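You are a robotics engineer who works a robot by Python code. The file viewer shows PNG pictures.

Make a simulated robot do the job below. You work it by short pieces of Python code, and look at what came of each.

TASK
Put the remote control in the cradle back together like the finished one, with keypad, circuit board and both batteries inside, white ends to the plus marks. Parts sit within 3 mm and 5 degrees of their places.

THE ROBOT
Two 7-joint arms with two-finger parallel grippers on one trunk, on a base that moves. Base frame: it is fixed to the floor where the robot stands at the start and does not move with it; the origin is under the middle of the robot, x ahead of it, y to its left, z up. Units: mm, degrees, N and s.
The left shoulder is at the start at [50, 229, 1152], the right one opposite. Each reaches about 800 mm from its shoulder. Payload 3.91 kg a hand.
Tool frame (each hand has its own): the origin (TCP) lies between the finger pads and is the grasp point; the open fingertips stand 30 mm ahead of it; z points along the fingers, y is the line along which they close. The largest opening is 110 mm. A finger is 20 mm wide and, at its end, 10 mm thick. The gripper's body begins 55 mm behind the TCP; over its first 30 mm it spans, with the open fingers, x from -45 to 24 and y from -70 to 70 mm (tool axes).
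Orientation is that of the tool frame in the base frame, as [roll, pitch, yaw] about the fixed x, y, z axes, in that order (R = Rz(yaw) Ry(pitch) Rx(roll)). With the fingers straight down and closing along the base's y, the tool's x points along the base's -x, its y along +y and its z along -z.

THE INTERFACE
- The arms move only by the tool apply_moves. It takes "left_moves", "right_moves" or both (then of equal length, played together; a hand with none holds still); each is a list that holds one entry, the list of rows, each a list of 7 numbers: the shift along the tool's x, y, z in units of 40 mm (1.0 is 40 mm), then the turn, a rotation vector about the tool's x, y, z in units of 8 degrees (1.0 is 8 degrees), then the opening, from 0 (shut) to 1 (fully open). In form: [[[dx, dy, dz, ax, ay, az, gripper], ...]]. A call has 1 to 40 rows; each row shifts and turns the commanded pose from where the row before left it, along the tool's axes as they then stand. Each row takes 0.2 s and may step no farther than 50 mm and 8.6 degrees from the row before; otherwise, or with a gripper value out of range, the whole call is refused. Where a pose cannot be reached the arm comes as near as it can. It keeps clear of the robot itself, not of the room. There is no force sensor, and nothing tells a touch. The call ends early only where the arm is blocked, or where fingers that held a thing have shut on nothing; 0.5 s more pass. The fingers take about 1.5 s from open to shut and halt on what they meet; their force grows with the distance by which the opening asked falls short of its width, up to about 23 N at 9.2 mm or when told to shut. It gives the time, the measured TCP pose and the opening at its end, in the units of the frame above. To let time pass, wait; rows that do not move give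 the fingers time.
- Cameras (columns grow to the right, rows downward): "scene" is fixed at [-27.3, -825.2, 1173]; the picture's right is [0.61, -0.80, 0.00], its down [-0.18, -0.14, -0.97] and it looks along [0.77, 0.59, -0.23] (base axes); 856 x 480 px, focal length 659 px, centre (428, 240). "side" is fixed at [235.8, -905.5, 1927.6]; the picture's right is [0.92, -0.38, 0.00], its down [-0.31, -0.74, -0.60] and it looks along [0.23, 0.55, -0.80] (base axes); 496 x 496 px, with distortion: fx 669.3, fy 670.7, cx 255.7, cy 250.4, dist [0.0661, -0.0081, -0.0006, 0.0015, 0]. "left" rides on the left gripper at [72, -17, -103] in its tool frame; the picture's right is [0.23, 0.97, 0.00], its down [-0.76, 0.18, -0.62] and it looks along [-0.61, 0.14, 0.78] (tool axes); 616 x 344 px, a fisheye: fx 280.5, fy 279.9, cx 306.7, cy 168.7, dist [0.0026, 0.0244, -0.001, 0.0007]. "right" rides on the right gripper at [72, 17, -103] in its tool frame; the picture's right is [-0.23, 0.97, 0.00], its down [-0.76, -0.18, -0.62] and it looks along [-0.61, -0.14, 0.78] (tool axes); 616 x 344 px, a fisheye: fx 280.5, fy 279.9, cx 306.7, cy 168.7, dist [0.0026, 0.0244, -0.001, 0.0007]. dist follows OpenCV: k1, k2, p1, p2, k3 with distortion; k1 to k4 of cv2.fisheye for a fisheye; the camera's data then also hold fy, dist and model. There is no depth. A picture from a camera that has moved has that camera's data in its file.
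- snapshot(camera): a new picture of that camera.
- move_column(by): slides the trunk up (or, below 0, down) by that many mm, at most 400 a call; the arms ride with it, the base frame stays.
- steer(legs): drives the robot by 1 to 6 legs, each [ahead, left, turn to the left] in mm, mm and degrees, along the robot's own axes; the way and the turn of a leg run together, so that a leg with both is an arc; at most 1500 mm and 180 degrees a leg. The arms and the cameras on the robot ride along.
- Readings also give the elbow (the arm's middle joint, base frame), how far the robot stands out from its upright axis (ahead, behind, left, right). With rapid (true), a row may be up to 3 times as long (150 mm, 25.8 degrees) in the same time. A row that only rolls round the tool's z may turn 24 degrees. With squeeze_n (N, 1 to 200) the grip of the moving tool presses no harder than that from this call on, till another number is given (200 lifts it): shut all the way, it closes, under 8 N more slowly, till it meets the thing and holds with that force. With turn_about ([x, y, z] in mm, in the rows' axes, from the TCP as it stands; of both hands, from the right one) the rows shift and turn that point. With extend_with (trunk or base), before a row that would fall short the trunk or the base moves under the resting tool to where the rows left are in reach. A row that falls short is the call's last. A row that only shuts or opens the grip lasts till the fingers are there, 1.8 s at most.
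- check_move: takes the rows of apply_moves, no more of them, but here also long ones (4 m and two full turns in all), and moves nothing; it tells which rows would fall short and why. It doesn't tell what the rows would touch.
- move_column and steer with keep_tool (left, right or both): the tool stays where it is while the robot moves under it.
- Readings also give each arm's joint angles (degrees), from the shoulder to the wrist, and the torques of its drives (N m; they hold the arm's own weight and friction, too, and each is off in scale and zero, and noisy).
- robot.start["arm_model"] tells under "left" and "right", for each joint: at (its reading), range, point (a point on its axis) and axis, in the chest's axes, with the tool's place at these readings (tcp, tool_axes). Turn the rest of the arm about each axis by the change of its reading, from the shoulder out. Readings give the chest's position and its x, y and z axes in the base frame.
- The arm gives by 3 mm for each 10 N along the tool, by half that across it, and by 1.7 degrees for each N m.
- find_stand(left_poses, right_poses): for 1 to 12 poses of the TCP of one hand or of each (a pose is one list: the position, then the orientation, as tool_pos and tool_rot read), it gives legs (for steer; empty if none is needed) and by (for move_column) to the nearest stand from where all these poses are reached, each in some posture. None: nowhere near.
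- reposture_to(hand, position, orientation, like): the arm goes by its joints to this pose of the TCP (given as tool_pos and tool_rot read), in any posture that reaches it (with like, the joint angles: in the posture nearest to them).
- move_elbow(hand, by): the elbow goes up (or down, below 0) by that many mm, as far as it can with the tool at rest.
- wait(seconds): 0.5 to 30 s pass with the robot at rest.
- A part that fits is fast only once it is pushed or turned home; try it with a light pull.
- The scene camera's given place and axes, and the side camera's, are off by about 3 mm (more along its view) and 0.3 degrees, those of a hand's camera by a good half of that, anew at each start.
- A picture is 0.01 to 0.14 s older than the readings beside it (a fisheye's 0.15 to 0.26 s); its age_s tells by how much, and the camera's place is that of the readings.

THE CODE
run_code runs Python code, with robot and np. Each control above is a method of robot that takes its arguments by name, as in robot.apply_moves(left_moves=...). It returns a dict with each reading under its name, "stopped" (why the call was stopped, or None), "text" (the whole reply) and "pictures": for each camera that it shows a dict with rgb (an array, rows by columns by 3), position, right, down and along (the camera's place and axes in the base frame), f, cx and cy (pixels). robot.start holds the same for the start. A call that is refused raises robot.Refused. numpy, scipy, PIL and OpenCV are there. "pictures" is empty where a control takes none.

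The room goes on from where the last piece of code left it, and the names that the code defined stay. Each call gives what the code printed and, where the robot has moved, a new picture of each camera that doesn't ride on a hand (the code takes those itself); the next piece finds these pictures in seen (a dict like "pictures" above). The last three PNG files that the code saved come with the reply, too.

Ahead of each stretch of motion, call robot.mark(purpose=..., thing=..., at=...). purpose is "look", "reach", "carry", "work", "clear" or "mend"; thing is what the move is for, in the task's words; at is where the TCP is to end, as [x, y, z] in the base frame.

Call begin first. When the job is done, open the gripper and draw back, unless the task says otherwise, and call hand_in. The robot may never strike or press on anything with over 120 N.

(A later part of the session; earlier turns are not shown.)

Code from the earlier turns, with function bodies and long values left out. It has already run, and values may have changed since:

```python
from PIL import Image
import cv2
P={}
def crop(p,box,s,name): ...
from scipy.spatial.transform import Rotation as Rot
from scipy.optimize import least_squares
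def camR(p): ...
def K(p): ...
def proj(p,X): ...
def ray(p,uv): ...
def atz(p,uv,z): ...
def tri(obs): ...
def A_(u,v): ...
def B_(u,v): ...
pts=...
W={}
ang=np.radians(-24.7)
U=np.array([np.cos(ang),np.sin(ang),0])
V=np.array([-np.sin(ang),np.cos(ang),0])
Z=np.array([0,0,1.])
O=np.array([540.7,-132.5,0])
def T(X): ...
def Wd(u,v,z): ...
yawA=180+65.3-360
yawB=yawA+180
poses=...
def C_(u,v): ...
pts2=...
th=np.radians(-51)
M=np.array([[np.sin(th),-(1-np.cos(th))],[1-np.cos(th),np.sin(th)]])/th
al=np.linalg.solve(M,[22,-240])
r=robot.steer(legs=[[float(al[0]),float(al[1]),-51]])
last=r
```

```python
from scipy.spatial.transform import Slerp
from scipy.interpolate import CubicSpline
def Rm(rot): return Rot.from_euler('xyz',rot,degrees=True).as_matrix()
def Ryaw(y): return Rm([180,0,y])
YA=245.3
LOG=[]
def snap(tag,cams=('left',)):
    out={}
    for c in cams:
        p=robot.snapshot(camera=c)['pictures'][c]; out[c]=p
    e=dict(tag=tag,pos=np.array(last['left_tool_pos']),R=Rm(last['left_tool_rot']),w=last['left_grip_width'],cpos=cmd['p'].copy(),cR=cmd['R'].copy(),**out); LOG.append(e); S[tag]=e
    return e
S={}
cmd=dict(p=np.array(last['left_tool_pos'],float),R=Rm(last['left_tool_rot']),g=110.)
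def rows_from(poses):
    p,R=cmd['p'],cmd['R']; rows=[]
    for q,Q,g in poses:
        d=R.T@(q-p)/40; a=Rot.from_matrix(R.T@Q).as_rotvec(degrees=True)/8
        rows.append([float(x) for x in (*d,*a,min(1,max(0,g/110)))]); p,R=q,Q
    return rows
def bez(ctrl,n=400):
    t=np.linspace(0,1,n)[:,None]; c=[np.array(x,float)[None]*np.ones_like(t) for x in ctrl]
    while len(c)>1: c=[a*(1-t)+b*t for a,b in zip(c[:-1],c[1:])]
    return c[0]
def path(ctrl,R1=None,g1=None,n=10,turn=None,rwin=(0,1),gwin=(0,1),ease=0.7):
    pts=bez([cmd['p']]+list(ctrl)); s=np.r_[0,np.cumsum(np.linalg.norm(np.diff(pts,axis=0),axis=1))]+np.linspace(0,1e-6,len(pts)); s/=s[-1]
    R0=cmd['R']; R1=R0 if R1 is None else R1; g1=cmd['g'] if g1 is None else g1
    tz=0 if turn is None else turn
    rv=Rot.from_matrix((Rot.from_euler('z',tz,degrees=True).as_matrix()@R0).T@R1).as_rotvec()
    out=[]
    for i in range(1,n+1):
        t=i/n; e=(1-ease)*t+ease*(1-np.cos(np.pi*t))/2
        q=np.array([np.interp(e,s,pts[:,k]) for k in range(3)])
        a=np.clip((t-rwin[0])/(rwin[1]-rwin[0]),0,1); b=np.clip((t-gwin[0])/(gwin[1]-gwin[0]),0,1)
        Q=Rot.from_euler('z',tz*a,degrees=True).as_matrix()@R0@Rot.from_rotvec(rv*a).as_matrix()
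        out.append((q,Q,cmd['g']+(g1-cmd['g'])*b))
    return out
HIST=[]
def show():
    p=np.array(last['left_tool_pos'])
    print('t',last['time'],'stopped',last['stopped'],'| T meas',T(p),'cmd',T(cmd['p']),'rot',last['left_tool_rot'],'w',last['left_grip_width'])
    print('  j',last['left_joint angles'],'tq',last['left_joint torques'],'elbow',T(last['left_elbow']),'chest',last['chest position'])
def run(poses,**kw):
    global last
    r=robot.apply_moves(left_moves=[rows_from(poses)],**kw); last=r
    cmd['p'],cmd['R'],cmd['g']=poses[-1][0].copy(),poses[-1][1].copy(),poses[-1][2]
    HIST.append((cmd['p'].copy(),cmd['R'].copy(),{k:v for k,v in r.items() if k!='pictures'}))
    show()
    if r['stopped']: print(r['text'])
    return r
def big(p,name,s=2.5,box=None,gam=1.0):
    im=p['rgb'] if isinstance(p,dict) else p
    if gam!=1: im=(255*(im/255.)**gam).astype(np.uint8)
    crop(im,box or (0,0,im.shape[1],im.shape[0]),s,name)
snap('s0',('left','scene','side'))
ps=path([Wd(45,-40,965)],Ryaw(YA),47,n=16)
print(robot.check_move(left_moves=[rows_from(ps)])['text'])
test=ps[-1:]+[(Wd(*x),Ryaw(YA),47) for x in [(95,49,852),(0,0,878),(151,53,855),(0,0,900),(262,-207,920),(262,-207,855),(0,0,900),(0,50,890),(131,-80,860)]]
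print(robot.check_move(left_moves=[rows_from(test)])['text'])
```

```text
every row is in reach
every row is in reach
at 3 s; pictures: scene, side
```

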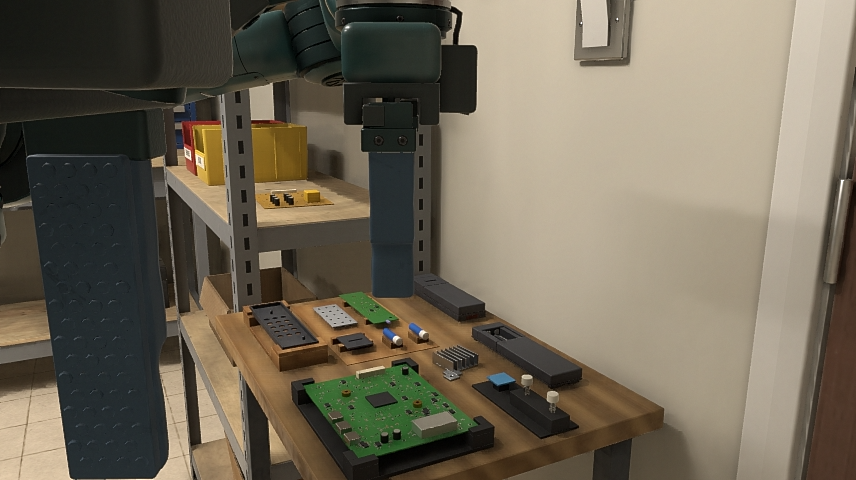

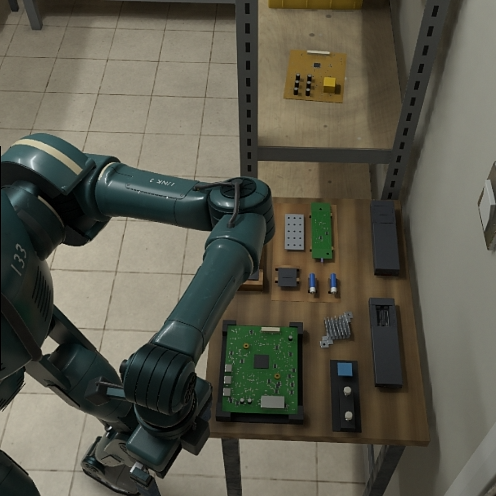

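```python
robot.mark(purpose='reach',thing='keypad',at=list(Wd(95,49,852)))
run(path([Wd(60,-30,955)],Ryaw(YA),47,n=16))
e=snap('k1',('left','scene','side')); big(e['left'],'a.png',3,(0,0,616,260))
```

```text
t 6.7 stopped None | T meas [ 59.61 -28.61 954.1 ] cmd [ 60. -30. 955.] rot [180.0, -0.2, -114.4] w 47.1
  j [89.9, 100.4, -91.2, 116.3, -90.4, 88.7, -47.3] tq [3.93, -0.35, 5.62, 0.75, -0.08, -0.01, 0.02] elbow [-175.91  158.94 1151.2 ] chest [20.7, -239.6, 1150.6]
at 7 s; pictures: scene, side, a.png
```

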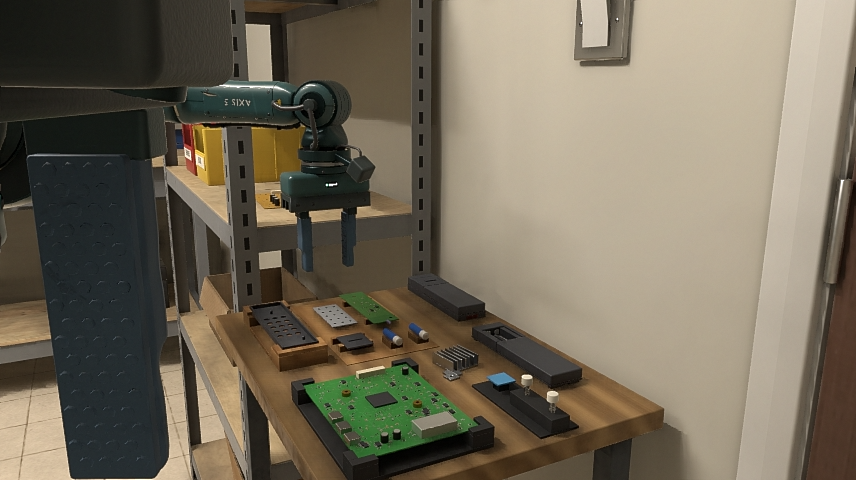

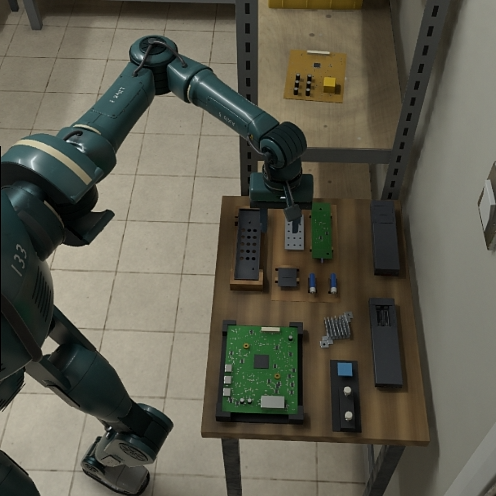

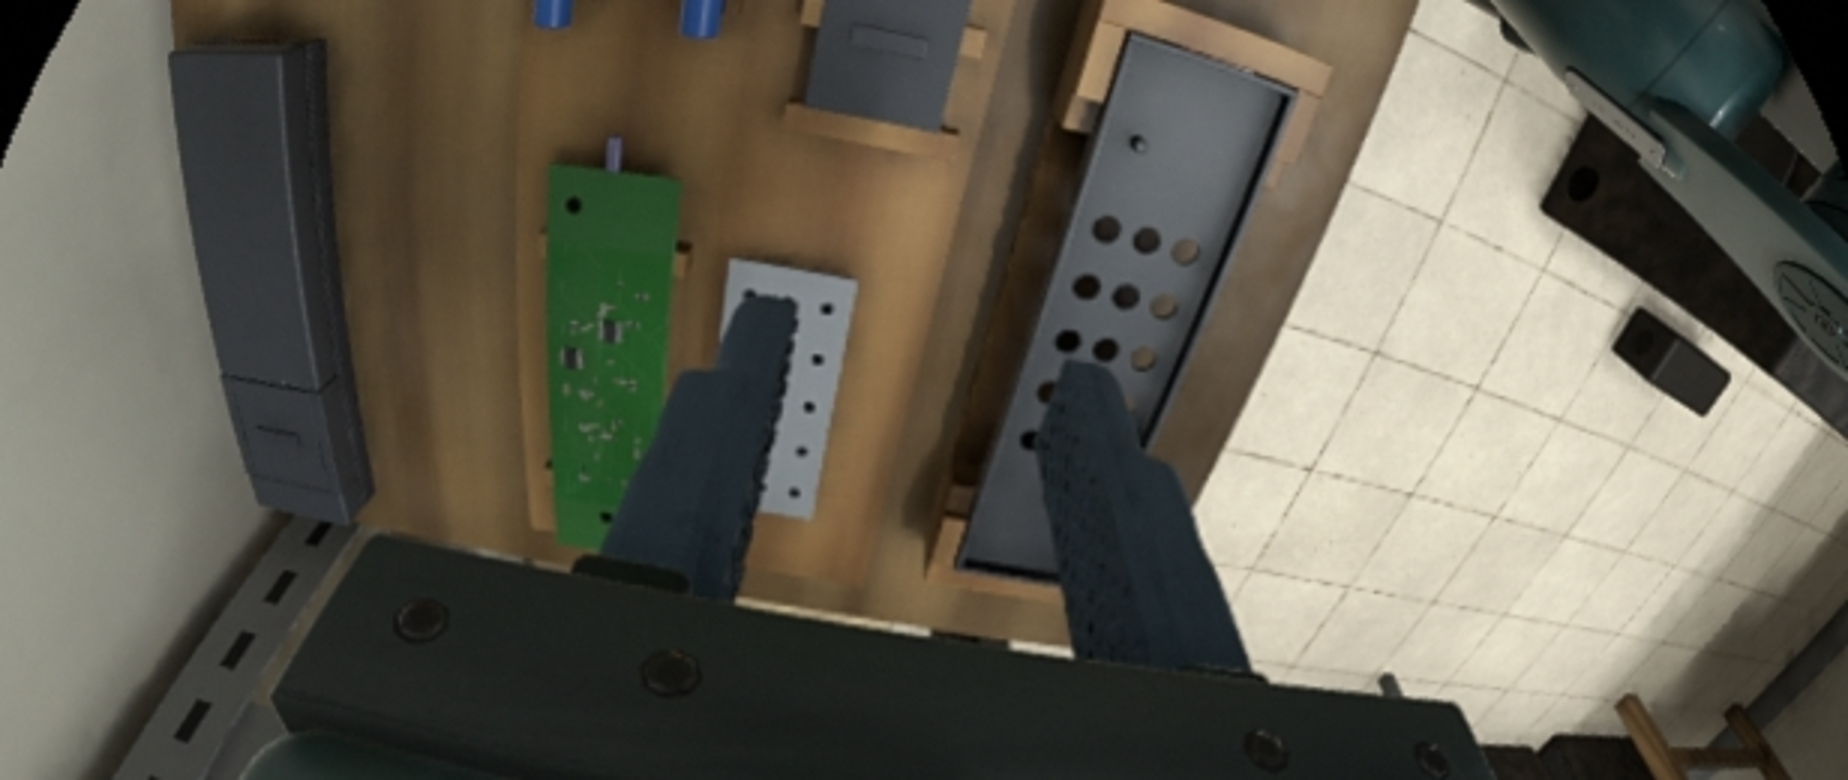

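```python
def px(u,v,s=3,o=(0,0)): return (o[0]+(u+.5)/s-.5,o[1]+(v+.5)/s-.5)
p=S['k1']['left']
for k,(uv,z) in {'kp_nr':((729,259),826.5),'kp_nl':((857,281),826.5),'kp_fl':((811,519),826.5),'k40':((827,309),826.5),'k00':((794,492),826.5),'h42':((1106,229),841.5),'h40':((1185,251),841.5),'pcbhN':((573,205),830.3),'pcbhF':((606,517),830.3),'sh_nr':((1129,29),847),'sh_nl':((1298,92),847),'sh_fr':((955,571),847)}.items():
    print(k,T(atz(p,px(*uv),z)),T(W[k]))
e=S['k1']; print(e['R'].T@(p['position']-e['pos']), camR(p)@e['R'])
e=S['s0'];p=e['left']; print(e['R'].T@(p['position']-e['pos']), camR(p)@e['R'])
```

```text
kp_nr [111.57  -1.27 826.5 ] [114.87   3.44 825.65]
kp_nl [ 72.94  -1.96 826.5 ] [ 75.74   2.68 826.17]
kp_fl [ 71.73  90.9  826.5 ] [ 75.78  94.49 827.37]
k40 [ 79.99   9.04 826.5 ] [ 82.44  13.18 827.17]
k00 [ 79.4   80.26 826.5 ] [ 82.38  84.91 827.86]
h42 [ 11.1 -40.1 841.5] [ 12.51 -34.83 841.21]
h40 [-12.81 -40.41 841.5 ] [-12.21 -35.86 841.87]
pcbhN [159.87 -12.07 830.3 ] [162.5   -9.45 830.2 ]
pcbhF [146.25 104.65 830.3 ] [150.35 108.81 830.66]
sh_nr [ 23.86 -94.11 847.  ] [ 23.69 -89.03 846.26]
sh_nl [-24.06 -93.86 847.  ] [-24.28 -89.67 847.33]
sh_fr [ 20.92  85.21 847.  ] [ 23.99  90.4  846.55]
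[  72.98  -17.35 -103.45] [[ 0.23  0.97 -0.  ]
 [-0.76  0.18 -0.62]
 [-0.61  0.14  0.78]]
[  73.16  -15.83 -103.5 ] [[ 0.23  0.97 -0.  ]
 [-0.76  0.18 -0.62]
 [-0.61  0.14  0.78]]
at 7 s; pictures: none, as the robot has not moved
```

```python
robot.mark(purpose='reach',thing='keypad',at=list(Wd(92.5,45,852)))
run(path([Wd(92.5,44,925),Wd(92.5,44,882)],Ryaw(YA),47,n=6))
e=snap('k2',('left','scene','side')); big(e['left'],'a.png',3,(0,0,616,260))
```

```text
t 8.4 stopped None | T meas [ 92.56  43.34 882.3 ] cmd [ 92.5  44.  882. ] rot [179.9, -0.2, -114.8] w 47.1
  j [87.1, 100.2, -102.2, 100.6, -92.2, 75.1, -62.8] tq [3.6, 0.7, 5.55, 0.5, -0.07, -0.15, 0.0] elbow [-175.36  160.62 1149.  ] chest [20.6, -239.6, 1151.1]
at 8 s; pictures: scene, side, a.png
```

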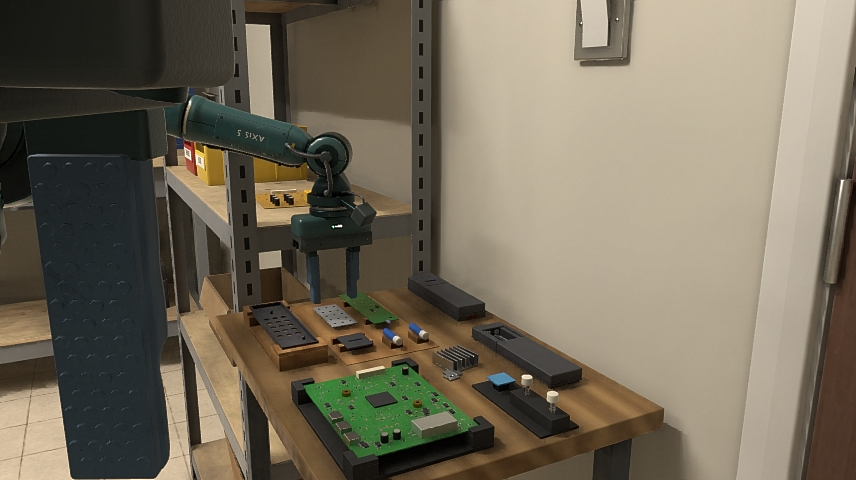

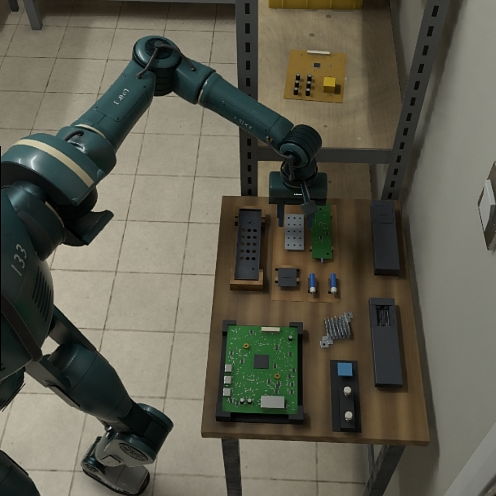

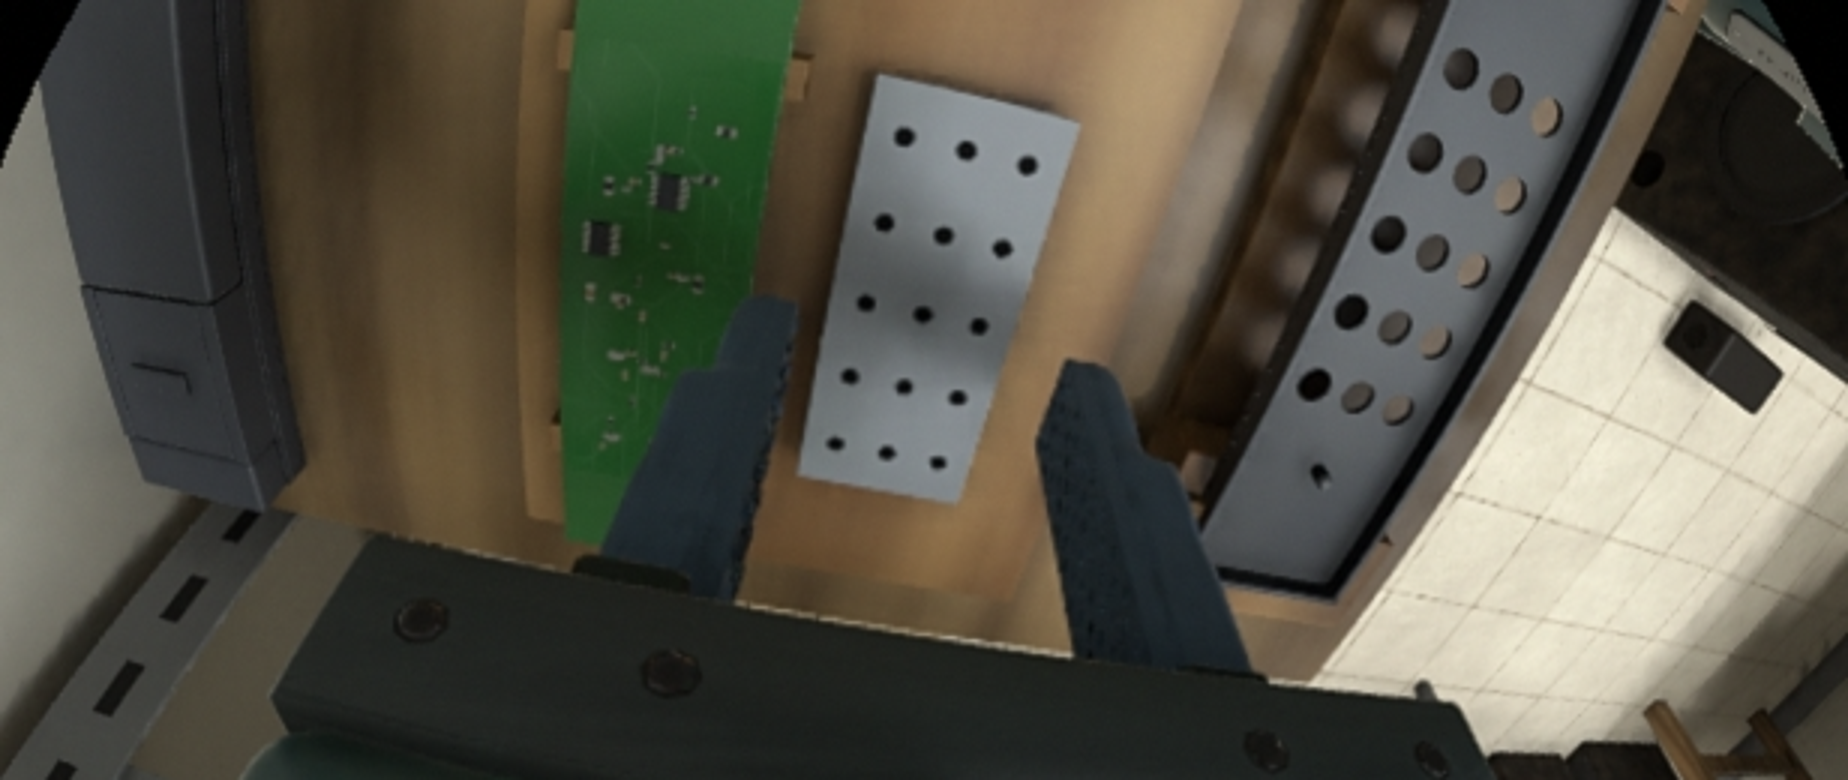

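```python
def centroid(p,uv,r=5,dark=True):
    g=p['rgb'].astype(float).mean(2); u,v=uv
    for i in range(4):
        yy,xx=np.mgrid[int(v)-r-3:int(v)+r+4,int(u)-r-3:int(u)+r+4]; d=np.hypot(xx-u,yy-v); w=g[yy,xx]
        bg=np.median(w[(d>r)&(d<r+1.5)]); a=(bg-w) if dark else (w-bg); a=np.clip(a-0.15*a[d<=r].max(),0,None)*(d<=r)
        u,v=(a*xx).sum()/a.sum(),(a*yy).sum()/a.sum()
    return np.array([u,v])
p1,p2=S['k1']['left'],S['k2']['left']
d2=[(905,137),(967,150),(1027,165),(884,222),(943,235),(1002,248),(866,302),(923,314),(979,326),(850,376),(904,387),(957,397),(835,443),(886,453),(938,462)]
d2=[centroid(p2,px(*x)) for x in d2]
d1={2:(827,309),5:(818,359),8:(809,407),11:(801,451),14:(794,492)}
d1={k:centroid(p1,px(*x),3) for k,x in d1.items()}
for k in d1:
    X,er=tri([(p1,d1[k]),(p2,d2[k])]); print(k,T(X),er)
h2=[(1460,68),(1505,93),(1546,117),(1425,153),(1469,174),(1509,195),(1388,234),(1432,252),(1472,270),(1351,312),(1394,327),(1435,342),(1314,384),(1356,397),(1397,410)]
h1={0:(1106,229),1:(1146,240),2:(1185,251),3:(1086,286),4:(1126,296),5:(1164,306),6:(1067,341),7:(1105,349),8:(1143,358)}
for k in h1:
    X,er=tri([(p1,px(*h1[k])),(p2,px(*h2[k]))]); print('h',k,T(X),er)
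print(np.array([T(atz(p2,x,826.5)) for x in d2]))
for e in LOG:
    p=e['left']; print(e['tag'],e['R'].T@(p['position']-e['pos']),e['cR'].T@(p['position']-e['cpos']))
def over(p,lines,name,s=4,box=None,gam=1.0,col=(255,0,0)):
    im=p['rgb']; box=box or (0,0,im.shape[1],im.shape[0])
    im=(255*(im/255.)**gam).astype(np.uint8)
    im=np.array(Image.fromarray(im).crop(box).resize((int((box[2]-box[0])*s),int((box[3]-box[1])*s)),Image.BICUBIC))
    cols=[(255,0,0),(255,255,0),(0,255,255),(255,0,255),(0,255,0)]
    for i,L in enumerate(lines):
        L=np.array(L,float); Q=np.vstack([np.linspace(a,b,20) for a,b in zip(L[:-1],L[1:])])
        q=((proj(p,Q)-box[:2]+.5)*s-.5)
        cv2.polylines(im,[np.round(q*16).astype(np.int32)],False,cols[i%5],1,cv2.LINE_AA,4)
    Image.fromarray(im).save(name)
# camera in tool frame
al_=np.array([-0.6065,0.1402,0.7826]); ri_=np.array([0.2255,0.9742,0]); 
CT=dict(p2); CT.update(position=np.array([72,-16.7,-103.2]),right=ri_,along=al_,down=np.cross(al_,ri_))
def fing(w):
    out=[]
    for s in (1,-1):
        out.append([(10,s*w/2,0),(10,s*w/2,30),(-10,s*w/2,30),(-10,s*w/2,0)])
        out.append([(10,s*w/2,30),(10,s*(w/2+10),30),(10,s*(w/2+10),5)])
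    return out
over(CT,fing(47),'a.png',9,(225,85,405,195),0.6)
e=S['k2']
over(e['scene'],[np.array(L)@e['R'].T+e['pos'] for L in fing(47)],'b.png',12,(295,260,385,340),0.7)
```

```text
2 [ 80.07   6.94 830.86] [array([0., 0.]), array([-0. , -0.1])]
5 [ 79.94  24.6  830.44] [array([-0. , -0.1]), array([0.1, 0.1])]
8 [ 79.77  42.37 829.95] [array([-0.1, -0.2]), array([0.1, 0.3])]
11 [ 79.54  60.35 829.29] [array([-0.1, -0.2]), array([0.1, 0.4])]
14 [ 79.44  78.58 828.49] [array([-0. , -0.2]), array([0.1, 0.4])]
h 0 [ 11.32 -40.29 842.78] [array([0.1, 0.2]), array([-0.2, -0.4])]
h 1 [ -0.62 -40.31 842.57] [array([0.1, 0.3]), array([-0.2, -0.4])]
h 2 [-12.78 -40.34 842.11] [array([0.1, 0.3]), array([-0.2, -0.5])]
h 3 [ 11.24 -22.63 842.99] [array([0.1, 0.3]), array([-0.2, -0.5])]
h 4 [ -1.08 -22.59 842.15] [array([0.1, 0.2]), array([-0.1, -0.3])]
h 5 [-13.34 -22.45 841.39] [array([0.1, 0.2]), array([-0.1, -0.3])]
h 6 [ 11.13  -4.92 843.02] [array([0. , 0.1]), array([-0.1, -0.2])]
h 7 [ -0.83  -5.01 842.5 ] [array([0.1, 0.2]), array([-0.1, -0.3])]
h 8 [-13.49  -4.7  841.3 ] [array([0. , 0.2]), array([-0.1, -0.2])]
[[103.18   8.07 826.5 ]
 [ 91.23   7.98 826.5 ]
 [ 79.23   7.96 826.5 ]
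 [103.15  25.98 826.5 ]
 [ 91.23  26.02 826.5 ]
 [ 79.25  25.9  826.5 ]
 [103.12  43.88 826.5 ]
 [ 91.19  43.84 826.5 ]
 [ 79.25  43.79 826.5 ]
 [103.14  61.7  826.5 ]
 [ 91.18  61.67 826.5 ]
 [ 79.18  61.68 826.5 ]
 [103.16  79.74 826.5 ]
 [ 91.24  79.64 826.5 ]
 [ 79.19  79.66 826.5 ]]
s0 [  73.16  -15.83 -103.5 ] [  73.16  -15.83 -103.5 ]
k1 [  72.98  -17.35 -103.45] [  71.14  -17.34 -102.8 ]
k2 [  72.13  -16.13 -102.18] [  72.46  -16.24 -102.7 ]
at 8 s; pictures: a.png, b.png
```

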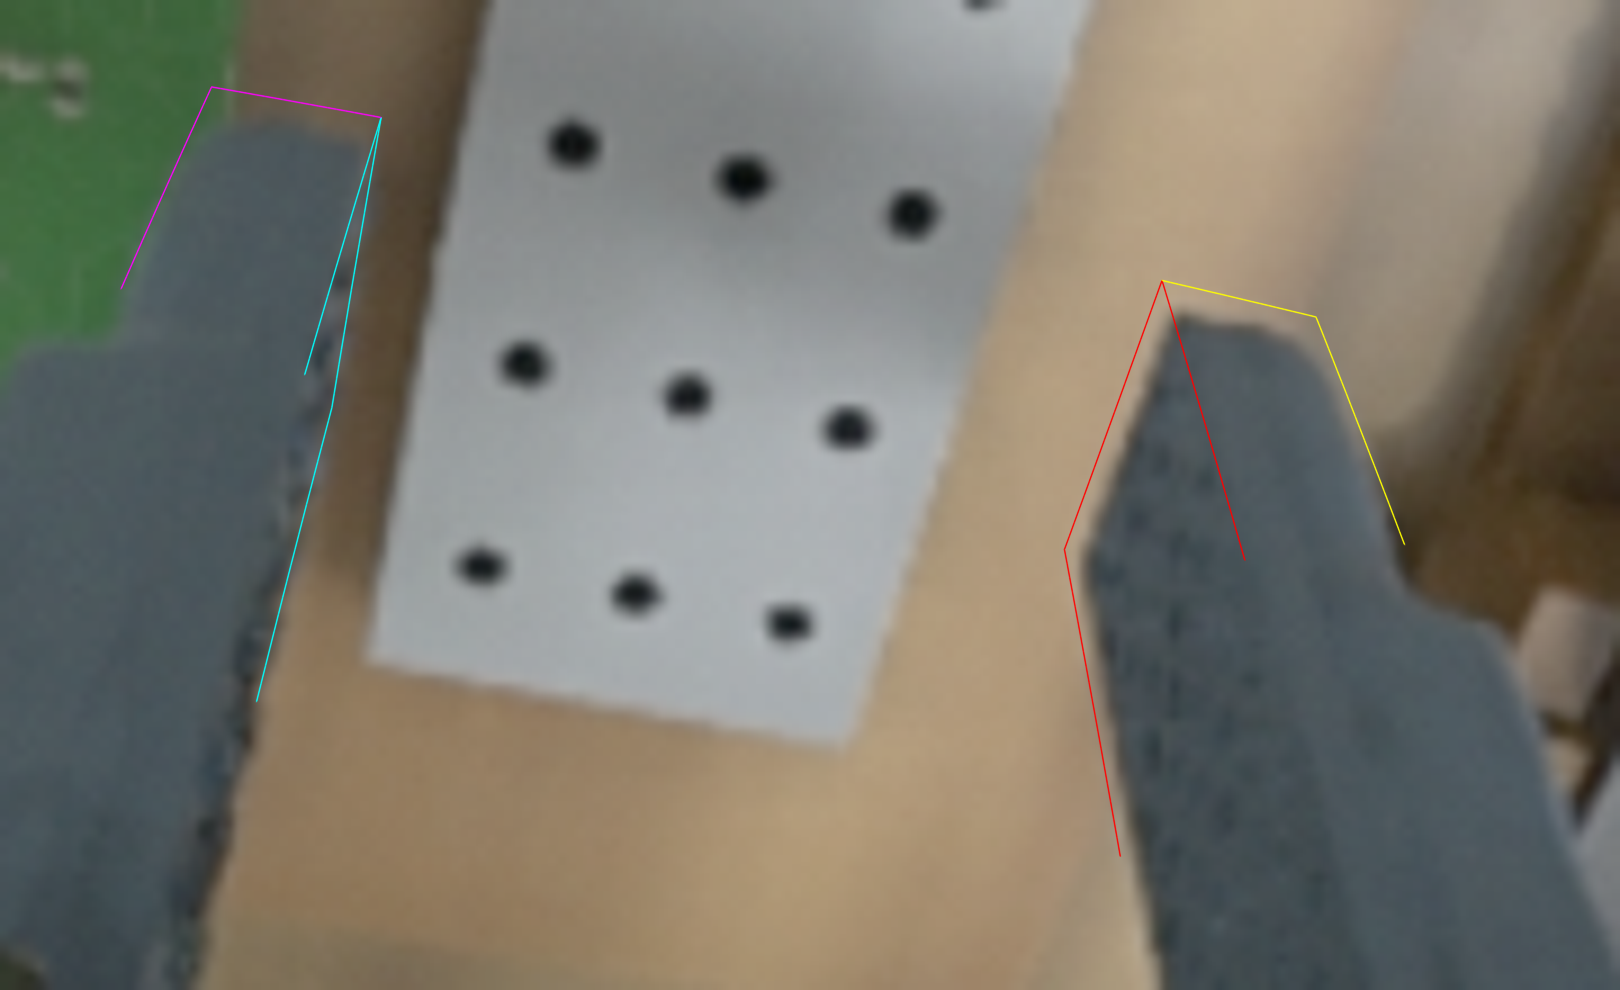

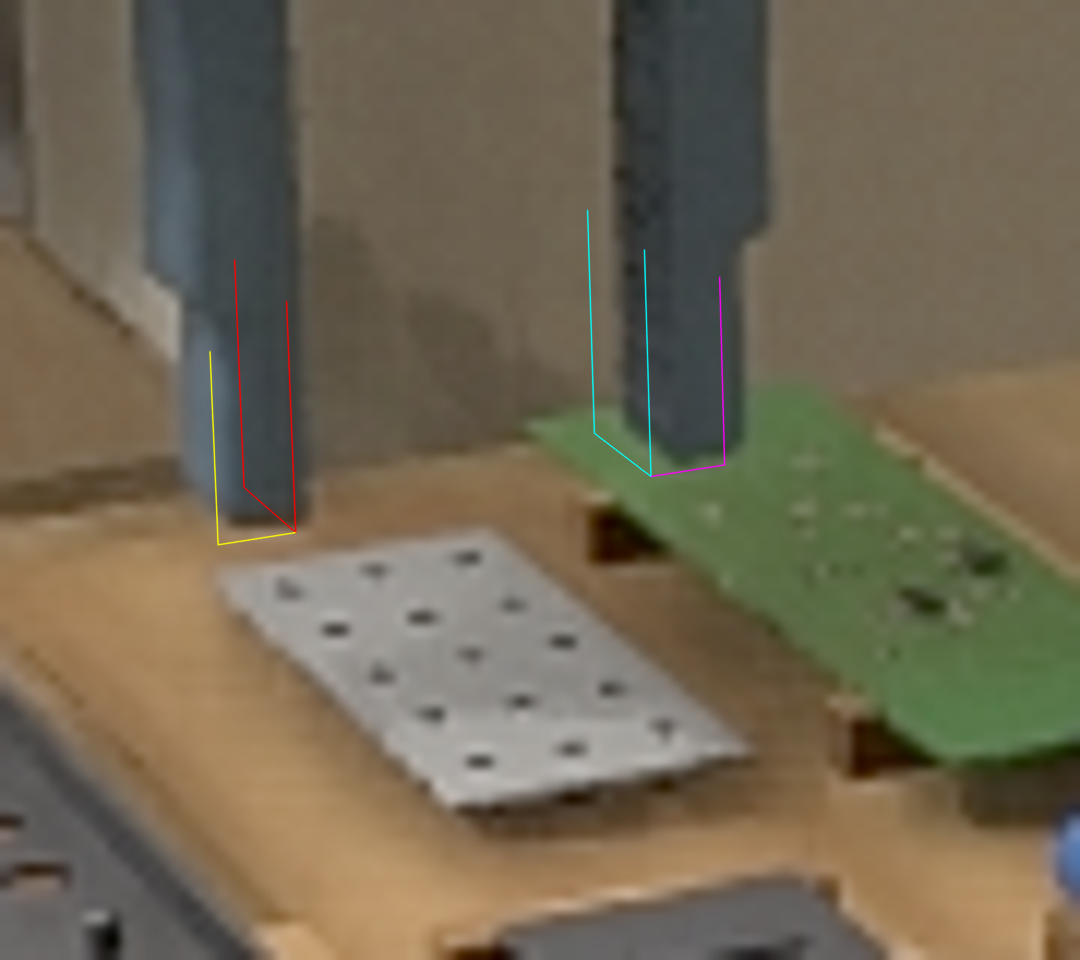

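```python
from scipy.ndimage import map_coordinates, gaussian_filter1d
def edge(p,A,B,n=6,rng=4,off=(0,0),sign=0,half=1.5):
    im=p['rgb'].astype(float); A=np.array(A,float);B=np.array(B,float); out=[]
    for t in (np.arange(n)+.5)/n:
        X=A+(B-A)*t; q=proj(p,X)[0]+off; d=proj(p,X+(B-A)*1e-3)[0]+off-q; d/=np.linalg.norm(d); nn=np.array([-d[1],d[0]])
        s=np.arange(-rng-2,rng+2.01,.1); prof=0
        for a in np.linspace(-half,half,5):
            pts=q+s[:,None]*nn+a*d
            prof=prof+np.stack([map_coordinates(im[...,c],[pts[:,1],pts[:,0]],order=1,mode='nearest') for c in range(3)],1)/5
        gd=gaussian_filter1d(prof,6,axis=0,order=1); g=np.linalg.norm(gd,axis=1) if sign==0 else sign*gd.sum(1)
        g[np.abs(s)>rng]=0; i=g.argmax(); out.append(q+s[i]*nn)
    return np.array(out)
def line_res(p,A,B,uvs):
    A=np.array(A,float);B=np.array(B,float); n=np.cross(A-p['position'],B-p['position']); n/=np.linalg.norm(n)
    return np.array([ray(p,uv)@n for uv in uvs])*p['f']
def pert(p,d):
    q=dict(p); R=Rot.from_rotvec(d[3:6],degrees=True).as_matrix(); C=camR(p)@R.T
    q.update(position=p['position']+d[:3],right=C[0],down=C[1],along=C[2]); return q
def cam_at(ct,pos,R,rgb=None):
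    q=dict(ct); C=camR(ct)@R.T; q.update(position=pos+R@ct['position'],right=C[0],down=C[1],along=C[2])
    if rgb is not None: q['rgb']=rgb
    return q
def dots(p,pts,name,s,box,gam=.7):
    im=(255*(p['rgb']/255.)**gam).astype(np.uint8)
    im=np.array(Image.fromarray(im).crop(box).resize((int((box[2]-box[0])*s),int((box[3]-box[1])*s)),Image.BICUBIC))
    for q in pts: cv2.circle(im,tuple(np.round((q-box[:2]+.5)*s-.5).astype(int)),2,(255,0,0),-1)
    Image.fromarray(im).save(name)
FE={}
for tag in ('k1','k2'):
    e=S[tag]; w=47; L=[]
    for A,B,n in [((10,w/2,0),(10,w/2,26),5),((-10,-w/2,0),(-10,-w/2,26),5),((8.7,w/2+1.5,30),(8.7,w/2+6,30),2),((8.7,-w/2-1.5,30),(8.7,-w/2-6,30),2)]:
        uv=edge(e['scene'],e['pos']+e['R']@A,e['pos']+e['R']@B,n,2,off=(1.8,-1),half=1); L.append((np.array(A),np.array(B),uv))
    FE[tag]=L
e=S['s0']; L=[]
for A,B,n in [((10,-60,8),(10,-60,26),4),((-10,-60,8),(-10,-60,26),4),((-6,-63,30),(6,-63,30),3)]:
    uv=edge(e['scene'],e['pos']+e['R']@A,e['pos']+e['R']@B,n,8); L.append((np.array(A),np.array(B),uv)); print(proj(e['scene'],e['pos']+e['R']@A),uv)
FE['s0']=L
HE=[]
for A,B,n,off in [((7,23.5,30),(-7,23.5,30),5,(2,1)),((-10,23.5,26),(-10,23.5,0),5,(2,0)),((7,-23.5,30),(-7,-23.5,30),5,(0,0)),((-10,-23.5,26),(-10,-23.5,0),5,(0,0)),((9.4,24.5,29.4),(9.4,28,29.4),2,(1,3)),((9.4,-24.5,29.4),(9.4,-28,29.4),2,(0,3))]:
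    HE.append((np.array(A),np.array(B),edge(CT,A,B,n,3,off)))
dots(CT,np.vstack([h[2] for h in HE]),'a.png',8,(225,85,405,195))
dots(S['k2']['scene'],np.vstack([h[2] for h in FE['k2']]),'b.png',10,(295,260,385,340))
dots(S['s0']['scene'],np.vstack([h[2] for h in FE['s0']]),'c.png',8,(350,220,440,310))
```

```text
[[369.64 254.42]] [[373.23 258.7 ]
 [373.12 267.37]
 [372.8  275.99]
 [372.58 284.55]]
[[409.69 254.17]] [[412.52 258.5 ]
 [417.68 267.11]
 [412.73 275.74]
 [412.49 284.28]]
[[402.01 298.01]] [[398.03 297.44]
 [390.08 297.41]
 [382.12 297.37]]
at 8 s; pictures: a.png, b.png, c.png
```

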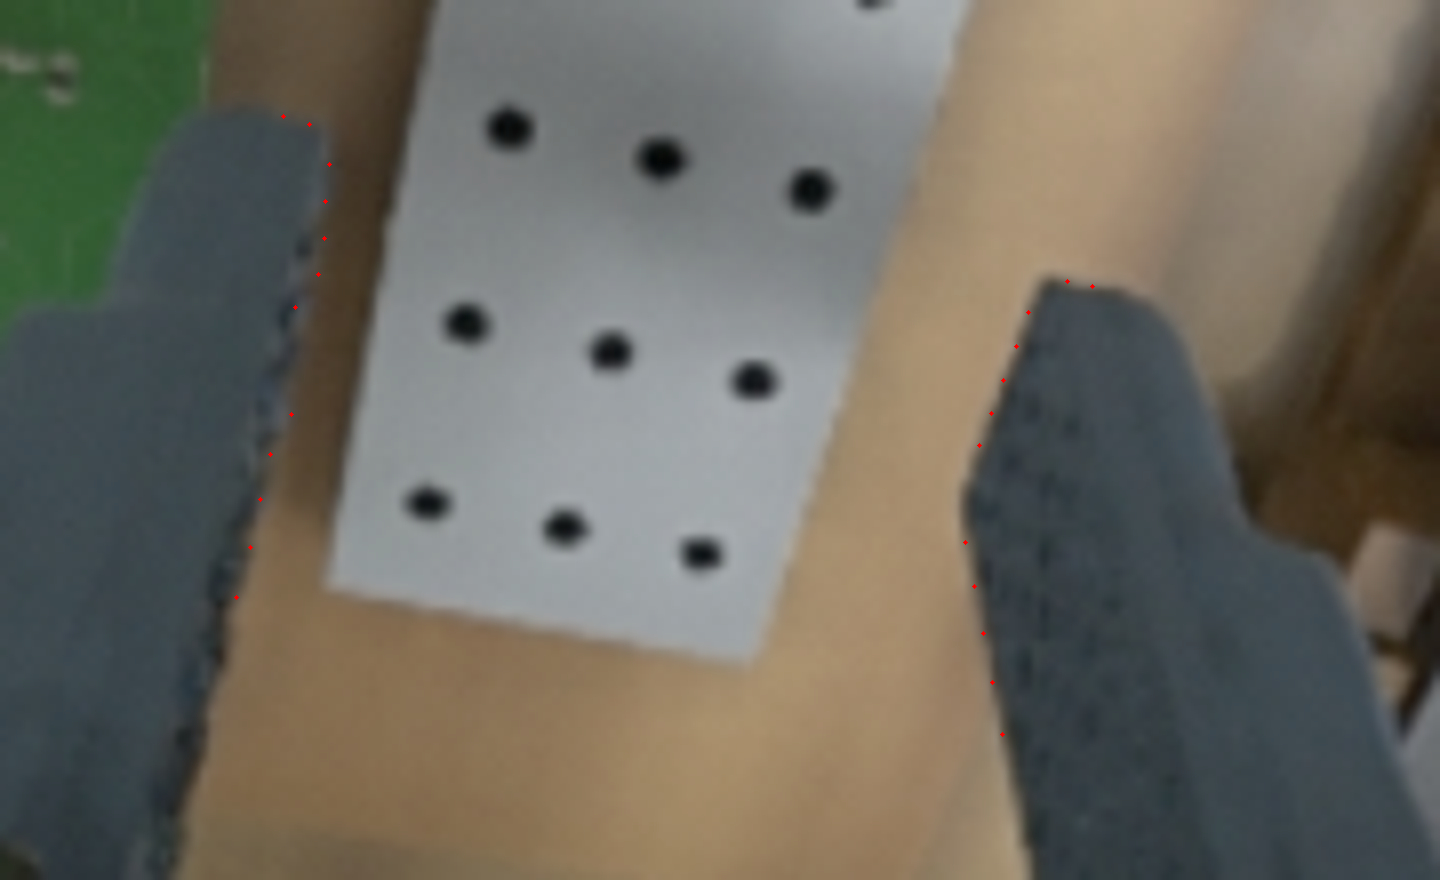

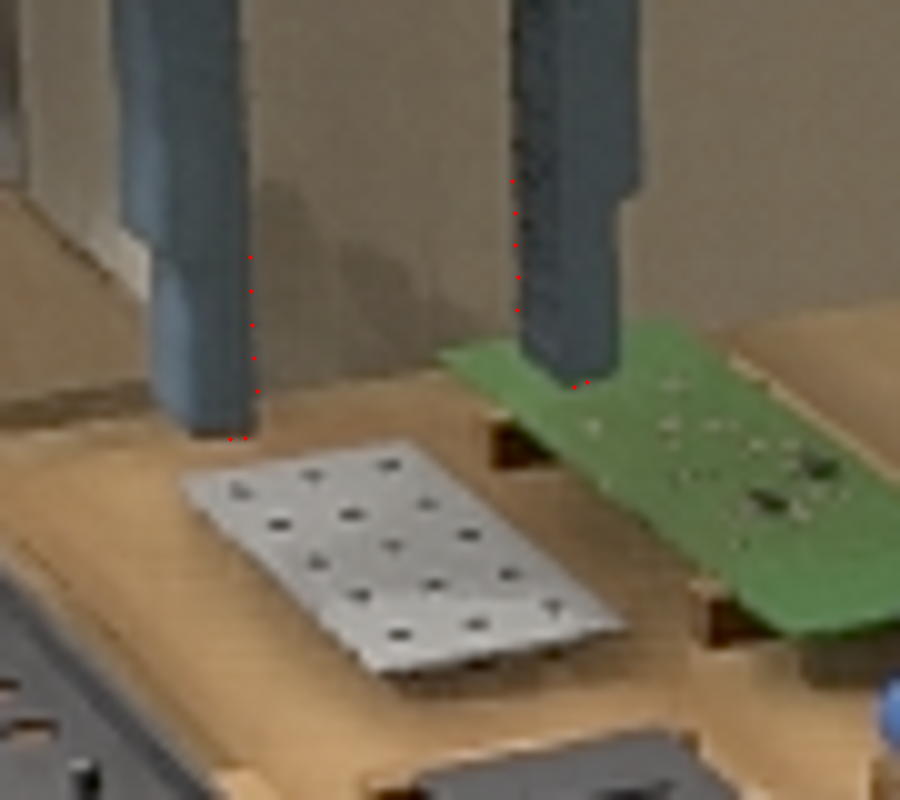

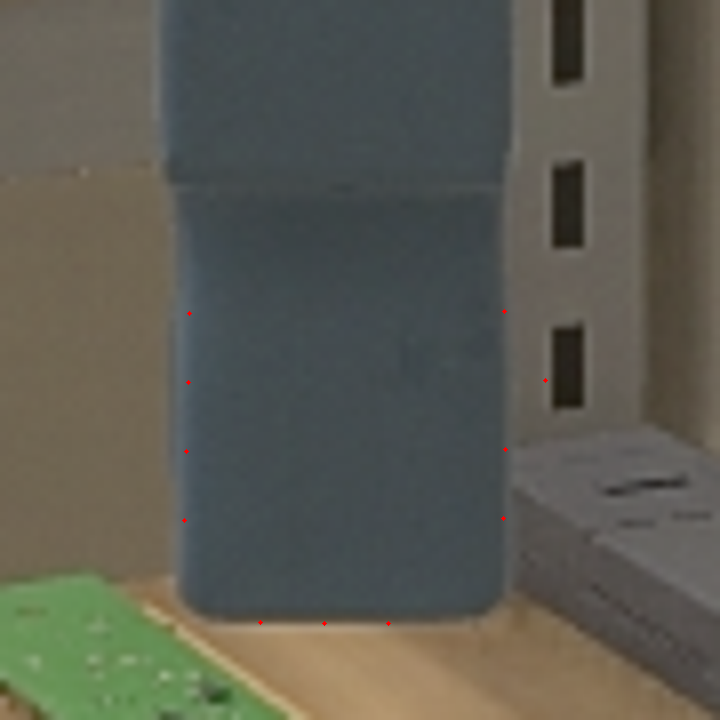

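```python
FE['s0'][1]=(FE['s0'][1][0],FE['s0'][1][1],FE['s0'][1][2][[0,2,3]])
FE['s0'][0]=(FE['s0'][0][0],FE['s0'][0][1],FE['s0'][0][2]-[0.8,0])
def prior_pose(e):
    p=e['left']; Rc=camR(p).T@camR(CT); pc=p['position']-Rc@CT['position']
    R=Rot.from_matrix([Rc,e['R']]).mean().as_matrix()
    return (pc+e['pos'])/2,R,pc,Rc
for e in LOG:
    a=prior_pose(e); print(e['tag'],T(e['pos']),T(a[2]),T(e['cpos']),Rot.from_matrix(e['R']@e['cR'].T).as_rotvec(degrees=True),Rot.from_matrix(a[3]@e['cR'].T).as_rotvec(degrees=True))
PAR={'scene':(np.zeros(6),np.array([3,3,3,.3,.3,.3])),'side':(np.zeros(6),np.array([3,3,4,.3,.3,.3])),'he':(np.zeros(6),np.array([1.7,1.7,2.2,.18,.18,.18])),
'grid':(np.array([12,18.]),np.array([.1,.15])),'kp':(np.array([91,44,826,0.]),np.array([20,20,20,5.])),'sh':(np.array([0,-4,841.5,0.]),np.array([20,20,20,5.])),'shd':(np.array([24,90,5.5,0.]),np.array([3,3,3,3.])),
'pcb':(np.array([147,48,830,0.]),np.array([20,20,20,5.])),'pcbd':(np.array([20,74,0,56,12,-62.]),np.ones(6)*5),'pad':(np.array([.3,0.]),np.array([.4,.2])),'fin':(np.array([275,30,845,0.]),np.array([20,20,20,5.]))}
def obj(o,x,y,dz=0):
    c,s=np.cos(np.radians(o[3])),np.sin(np.radians(o[3])); return Wd(o[0]+c*x-s*y,o[1]+s*x+c*y,o[2]+dz)
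def gridpt(name,k): return lambda v: obj(v[name],(1-k%3)*v['grid'][0],(k//3-2)*v['grid'][1])
sg={'fl':(-1,1),'fr':(1,1),'nl':(-1,-1),'nr':(1,-1)}
def shc(c): return lambda v: obj(v['sh'],sg[c][0]*v['shd'][0],v['shd'][3]+sg[c][1]*v['shd'][1],v['shd'][2])
def finc(c): return lambda v: obj(v['fin'],sg[c][0]*v['shd'][0],sg[c][1]*v['shd'][1])
def pcbc(c): return lambda v: obj(v['pcb'],sg[c][0]*v['pcbd'][0],sg[c][1]*v['pcbd'][1])
hF=lambda v: obj(v['pcb'],*v['pcbd'][2:4]); hN=lambda v: obj(v['pcb'],*v['pcbd'][4:6])
OBS=[]
for k in range(15): OBS.append(('k2',gridpt('kp',k),d2[k],.15))
for k in d1: OBS.append(('k1',gridpt('kp',k),d1[k],.15))
for k in range(15): OBS.append(('k2',gridpt('sh',k),np.array(px(*h2[k])),.5))
for k in h1: OBS.append(('k1',gridpt('sh',k),np.array(px(*h1[k])),.5))
for cam,cs in (('scene',[C_(*pts2[n][0]) for n in ('k42','k40','k02','k00')]),('side',[B_(*pts2[n][1]) for n in ('k42','k40','k02','k00')])):
    H=cv2.getPerspectiveTransform(np.float32([[0,0],[2,0],[0,4],[2,4]]),np.float32(cs))
    for k in range(15):
        q=H@[k%3,k//3,1]; OBS.append((cam,gridpt('kp',k),centroid(P[cam],q[:2]/q[2],2),.4))
for n,k in (('h42',0),('h40',2),('h02',12),('h00',14)):
    OBS+=[('scene',gridpt('sh',k),np.array(C_(*pts2[n][0])),.4),('side',gridpt('sh',k),np.array(B_(*pts2[n][1])),.4)]
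for c in sg:
    for nm,f in (('sh',shc),('pcb',pcbc),('fin',finc)):
        OBS+=[('scene',f(c),np.array(A_(*pts[nm+'_'+c][0])),.6),('side',f(c),np.array(B_(*pts[nm+'_'+c][1])),.6)]
for n,f in (('pcbhF',hF),('pcbhN',hN)): OBS+=[('scene',f,np.array(C_(*pts2[n][0])),.4),('side',f,np.array(B_(*pts2[n][1])),.4)]
OBS+=[('k1',hN,centroid(p1,px(573,205),4),.2),('k1',hF,np.array(px(606,517)),.4),('k1',pcbc('nr'),np.array(px(551,164)),.5),('k1',pcbc('nl'),np.array(px(683,180)),.5),('k1',pcbc('fr'),np.array(px(557,543)),.6),
('k1',shc('nr'),np.array(px(1129,29)),.6),('k1',shc('nl'),np.array(px(1298,92)),.6),('k1',shc('fr'),np.array(px(955,571)),.6),('k2',shc('fl'),np.array(px(1336,601)),.6),
('k1',finc('nr'),np.array(px(169,52)),.7),('k1',finc('fr'),np.array(px(258,504)),.7),('k2',finc('fr'),np.array(px(143,481)),.7)]
def bundle(verbose=True):
    tags=sorted({o[0] for o in OBS if o[0] not in('scene','side')}|set(FE))
    pp={t:prior_pose(S[t]) for t in tags}
    for t in tags: PAR.setdefault('p_'+t,(np.zeros(6),np.array([.35,.35,.35,.08,.08,.08])))
    names=list(PAR); x0=np.concatenate([PAR[n][0] for n in names]); sd=np.concatenate([PAR[n][1] for n in names]); idx=np.cumsum([0]+[len(PAR[n][0]) for n in names])
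    def un(x): return {n:x[idx[i]:idx[i+1]] for i,n in enumerate(names)}
    def cams(v):
        C={'scene':pert(P['scene'],v['scene']),'side':pert(P['side'],v['side']),'ct':pert(CT,v['he'])}; PO={}
        for t in tags:
            d=v['p_'+t]; PO[t]=(pp[t][0]+d[:3],Rot.from_rotvec(d[3:],degrees=True).as_matrix()@pp[t][1]); C[t]=cam_at(C['ct'],*PO[t],S[t]['left']['rgb'])
        return C,PO
    def res(x,parts=False):
        v=un(x); C,PO=cams(v); r={'prior':(x-x0)/sd}
        for c in {o[0] for o in OBS}:
            os_=[o for o in OBS if o[0]==c]
            r[c]=((proj(C[c],[o[1](v) for o in os_])-np.array([o[2] for o in os_]))/np.array([o[3] for o in os_])[:,None]).ravel()
        f=lambda A:A+np.array([0,np.sign(A[1])*v['pad'][0],v['pad'][1]])
        for t,L in FE.items(): r['f'+t]=np.concatenate([line_res(C['scene'],PO[t][0]+PO[t][1]@f(A),PO[t][0]+PO[t][1]@f(B),uv)/(.3*np.sqrt(len(uv))) for A,B,uv in L])
        r['he']=np.concatenate([line_res(C['ct'],f(A),f(B),uv)/(.45*np.sqrt(len(uv))) for A,B,uv in HE])
        return r if parts else np.concatenate([r[k] for k in sorted(r)])
    s=least_squares(res,x0,x_scale=sd,loss='soft_l1',f_scale=2); cov=np.linalg.inv(s.jac.T@s.jac); er=un(np.sqrt(np.diag(cov))); v=un(s.x)
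    if verbose:
        for n in names: print(n,v[n],'+-',er[n])
        print({k:round(float(np.sqrt((x**2).mean())),2) for k,x in res(s.x,True).items()})
    return (v,)+cams(v)
v,C,PO=bundle()
print(T(PO['k2'][0]))
```

```text
s0 [ -66.68 -522.46 1097.5 ] [ -67.15 -521.03 1097.9 ] [ -66.68 -522.46 1097.5 ] [0. 0. 0.] [-0.04 -0.07  0.13]
k1 [ 59.61 -28.61 954.1 ] [ 60.16 -29.6  954.36] [ 60. -30. 955.] [-0.18  0.08  0.3 ] [-0.17  0.1   0.35]
k2 [ 92.56  43.34 882.3 ] [ 91.71  43.17 881.3 ] [ 92.5  44.  882. ] [-0.14  0.17 -0.1 ] [-0.13  0.13  0.17]
scene [ 2.6   3.35 -1.2  -0.25 -0.13  0.22] +- [1.52 1.25 0.86 0.1  0.11 0.06]
side [ 0.49  0.6  -1.03 -0.21  0.08  0.05] +- [2.61 2.59 3.31 0.13 0.13 0.13]
he [ 1.19 -0.65 -0.65 -0.07 -0.02  0.13] +- [0.37 0.35 0.55 0.12 0.11 0.12]
grid [11.98 17.94] +- [0.04 0.05]
kp [ 92.36  43.43 827.21  -0.06] +- [0.37 0.44 0.5  0.12]
sh [ -1.41  -4.76 841.56   0.02] +- [0.39 0.47 0.53 0.15]
shd [23.61 89.19  5.38 -0.44] +- [0.21 0.29 0.41 0.34]
pcb [148.08  47.48 830.34  -0.1 ] +- [0.51 0.71 0.67 0.24]
pcbd [ 20.01  73.51  -0.53  55.84  12.12 -61.38] +- [0.26 0.45 0.56 0.65 0.34 0.47]
pad [ 0.65 -0.  ] +- [0.13 0.2 ]
fin [276.31  30.85 844.92  -1.  ] +- [0.76 0.88 0.88 0.26]
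p_k1 [-0.44 -0.36  0.27 -0.01  0.03 -0.38] +- [0.33 0.31 0.3  0.07 0.07 0.12]
p_k2 [ 0.35  0.36 -0.23  0.03 -0.01  0.14] +- [0.33 0.33 0.31 0.08 0.07 0.1 ]
p_s0 [ 0.02 -0.04 -0.01  0.    0.    0.  ] +- [0.34 0.35 0.34 0.08 0.08 0.08]
{'prior': 0.76, 'k2': 0.35, 'scene': 0.52, 'k1': 0.58, 'side': 0.36, 'fk1': 0.28, 'fk2': 0.38, 'fs0': 0.46, 'he': 0.48}
[ 92.31  43.73 881.57]
at 8 s; pictures: none, as the robot has not moved
```

```python
robot.mark(purpose='reach',thing='keypad',at=list(Wd(92.5,43.7,854.2)))
ps=path([Wd(92.5,43.7,854.2)],None,44,n=4,gwin=(0,.25))
ps+=[ps[-1],(ps[-1][0],ps[-1][1],0)]
run(ps,squeeze_n=6)
e=snap('k3',('left','scene','side')); big(e['left'],'a.png',4,(150,0,550,230),.8); big(e['scene'],'b.png',12,(295,280,385,345),.8)
```

```text
t 10.3 stopped None | T meas [ 92.18  45.59 854.3 ] cmd [ 92.5  43.7 854.2] rot [179.9, -0.1, -114.8] w 38.7
  j [84.4, 98.6, -105.0, 99.1, -92.4, 69.6, -62.6] tq [4.23, 1.42, 5.44, 0.64, 0.0, -0.04, 0.0] elbow [-166.56  157.51 1148.2 ] chest [20.6, -239.6, 1151.0]
at 10 s; pictures: scene, side, a.png, b.png
```

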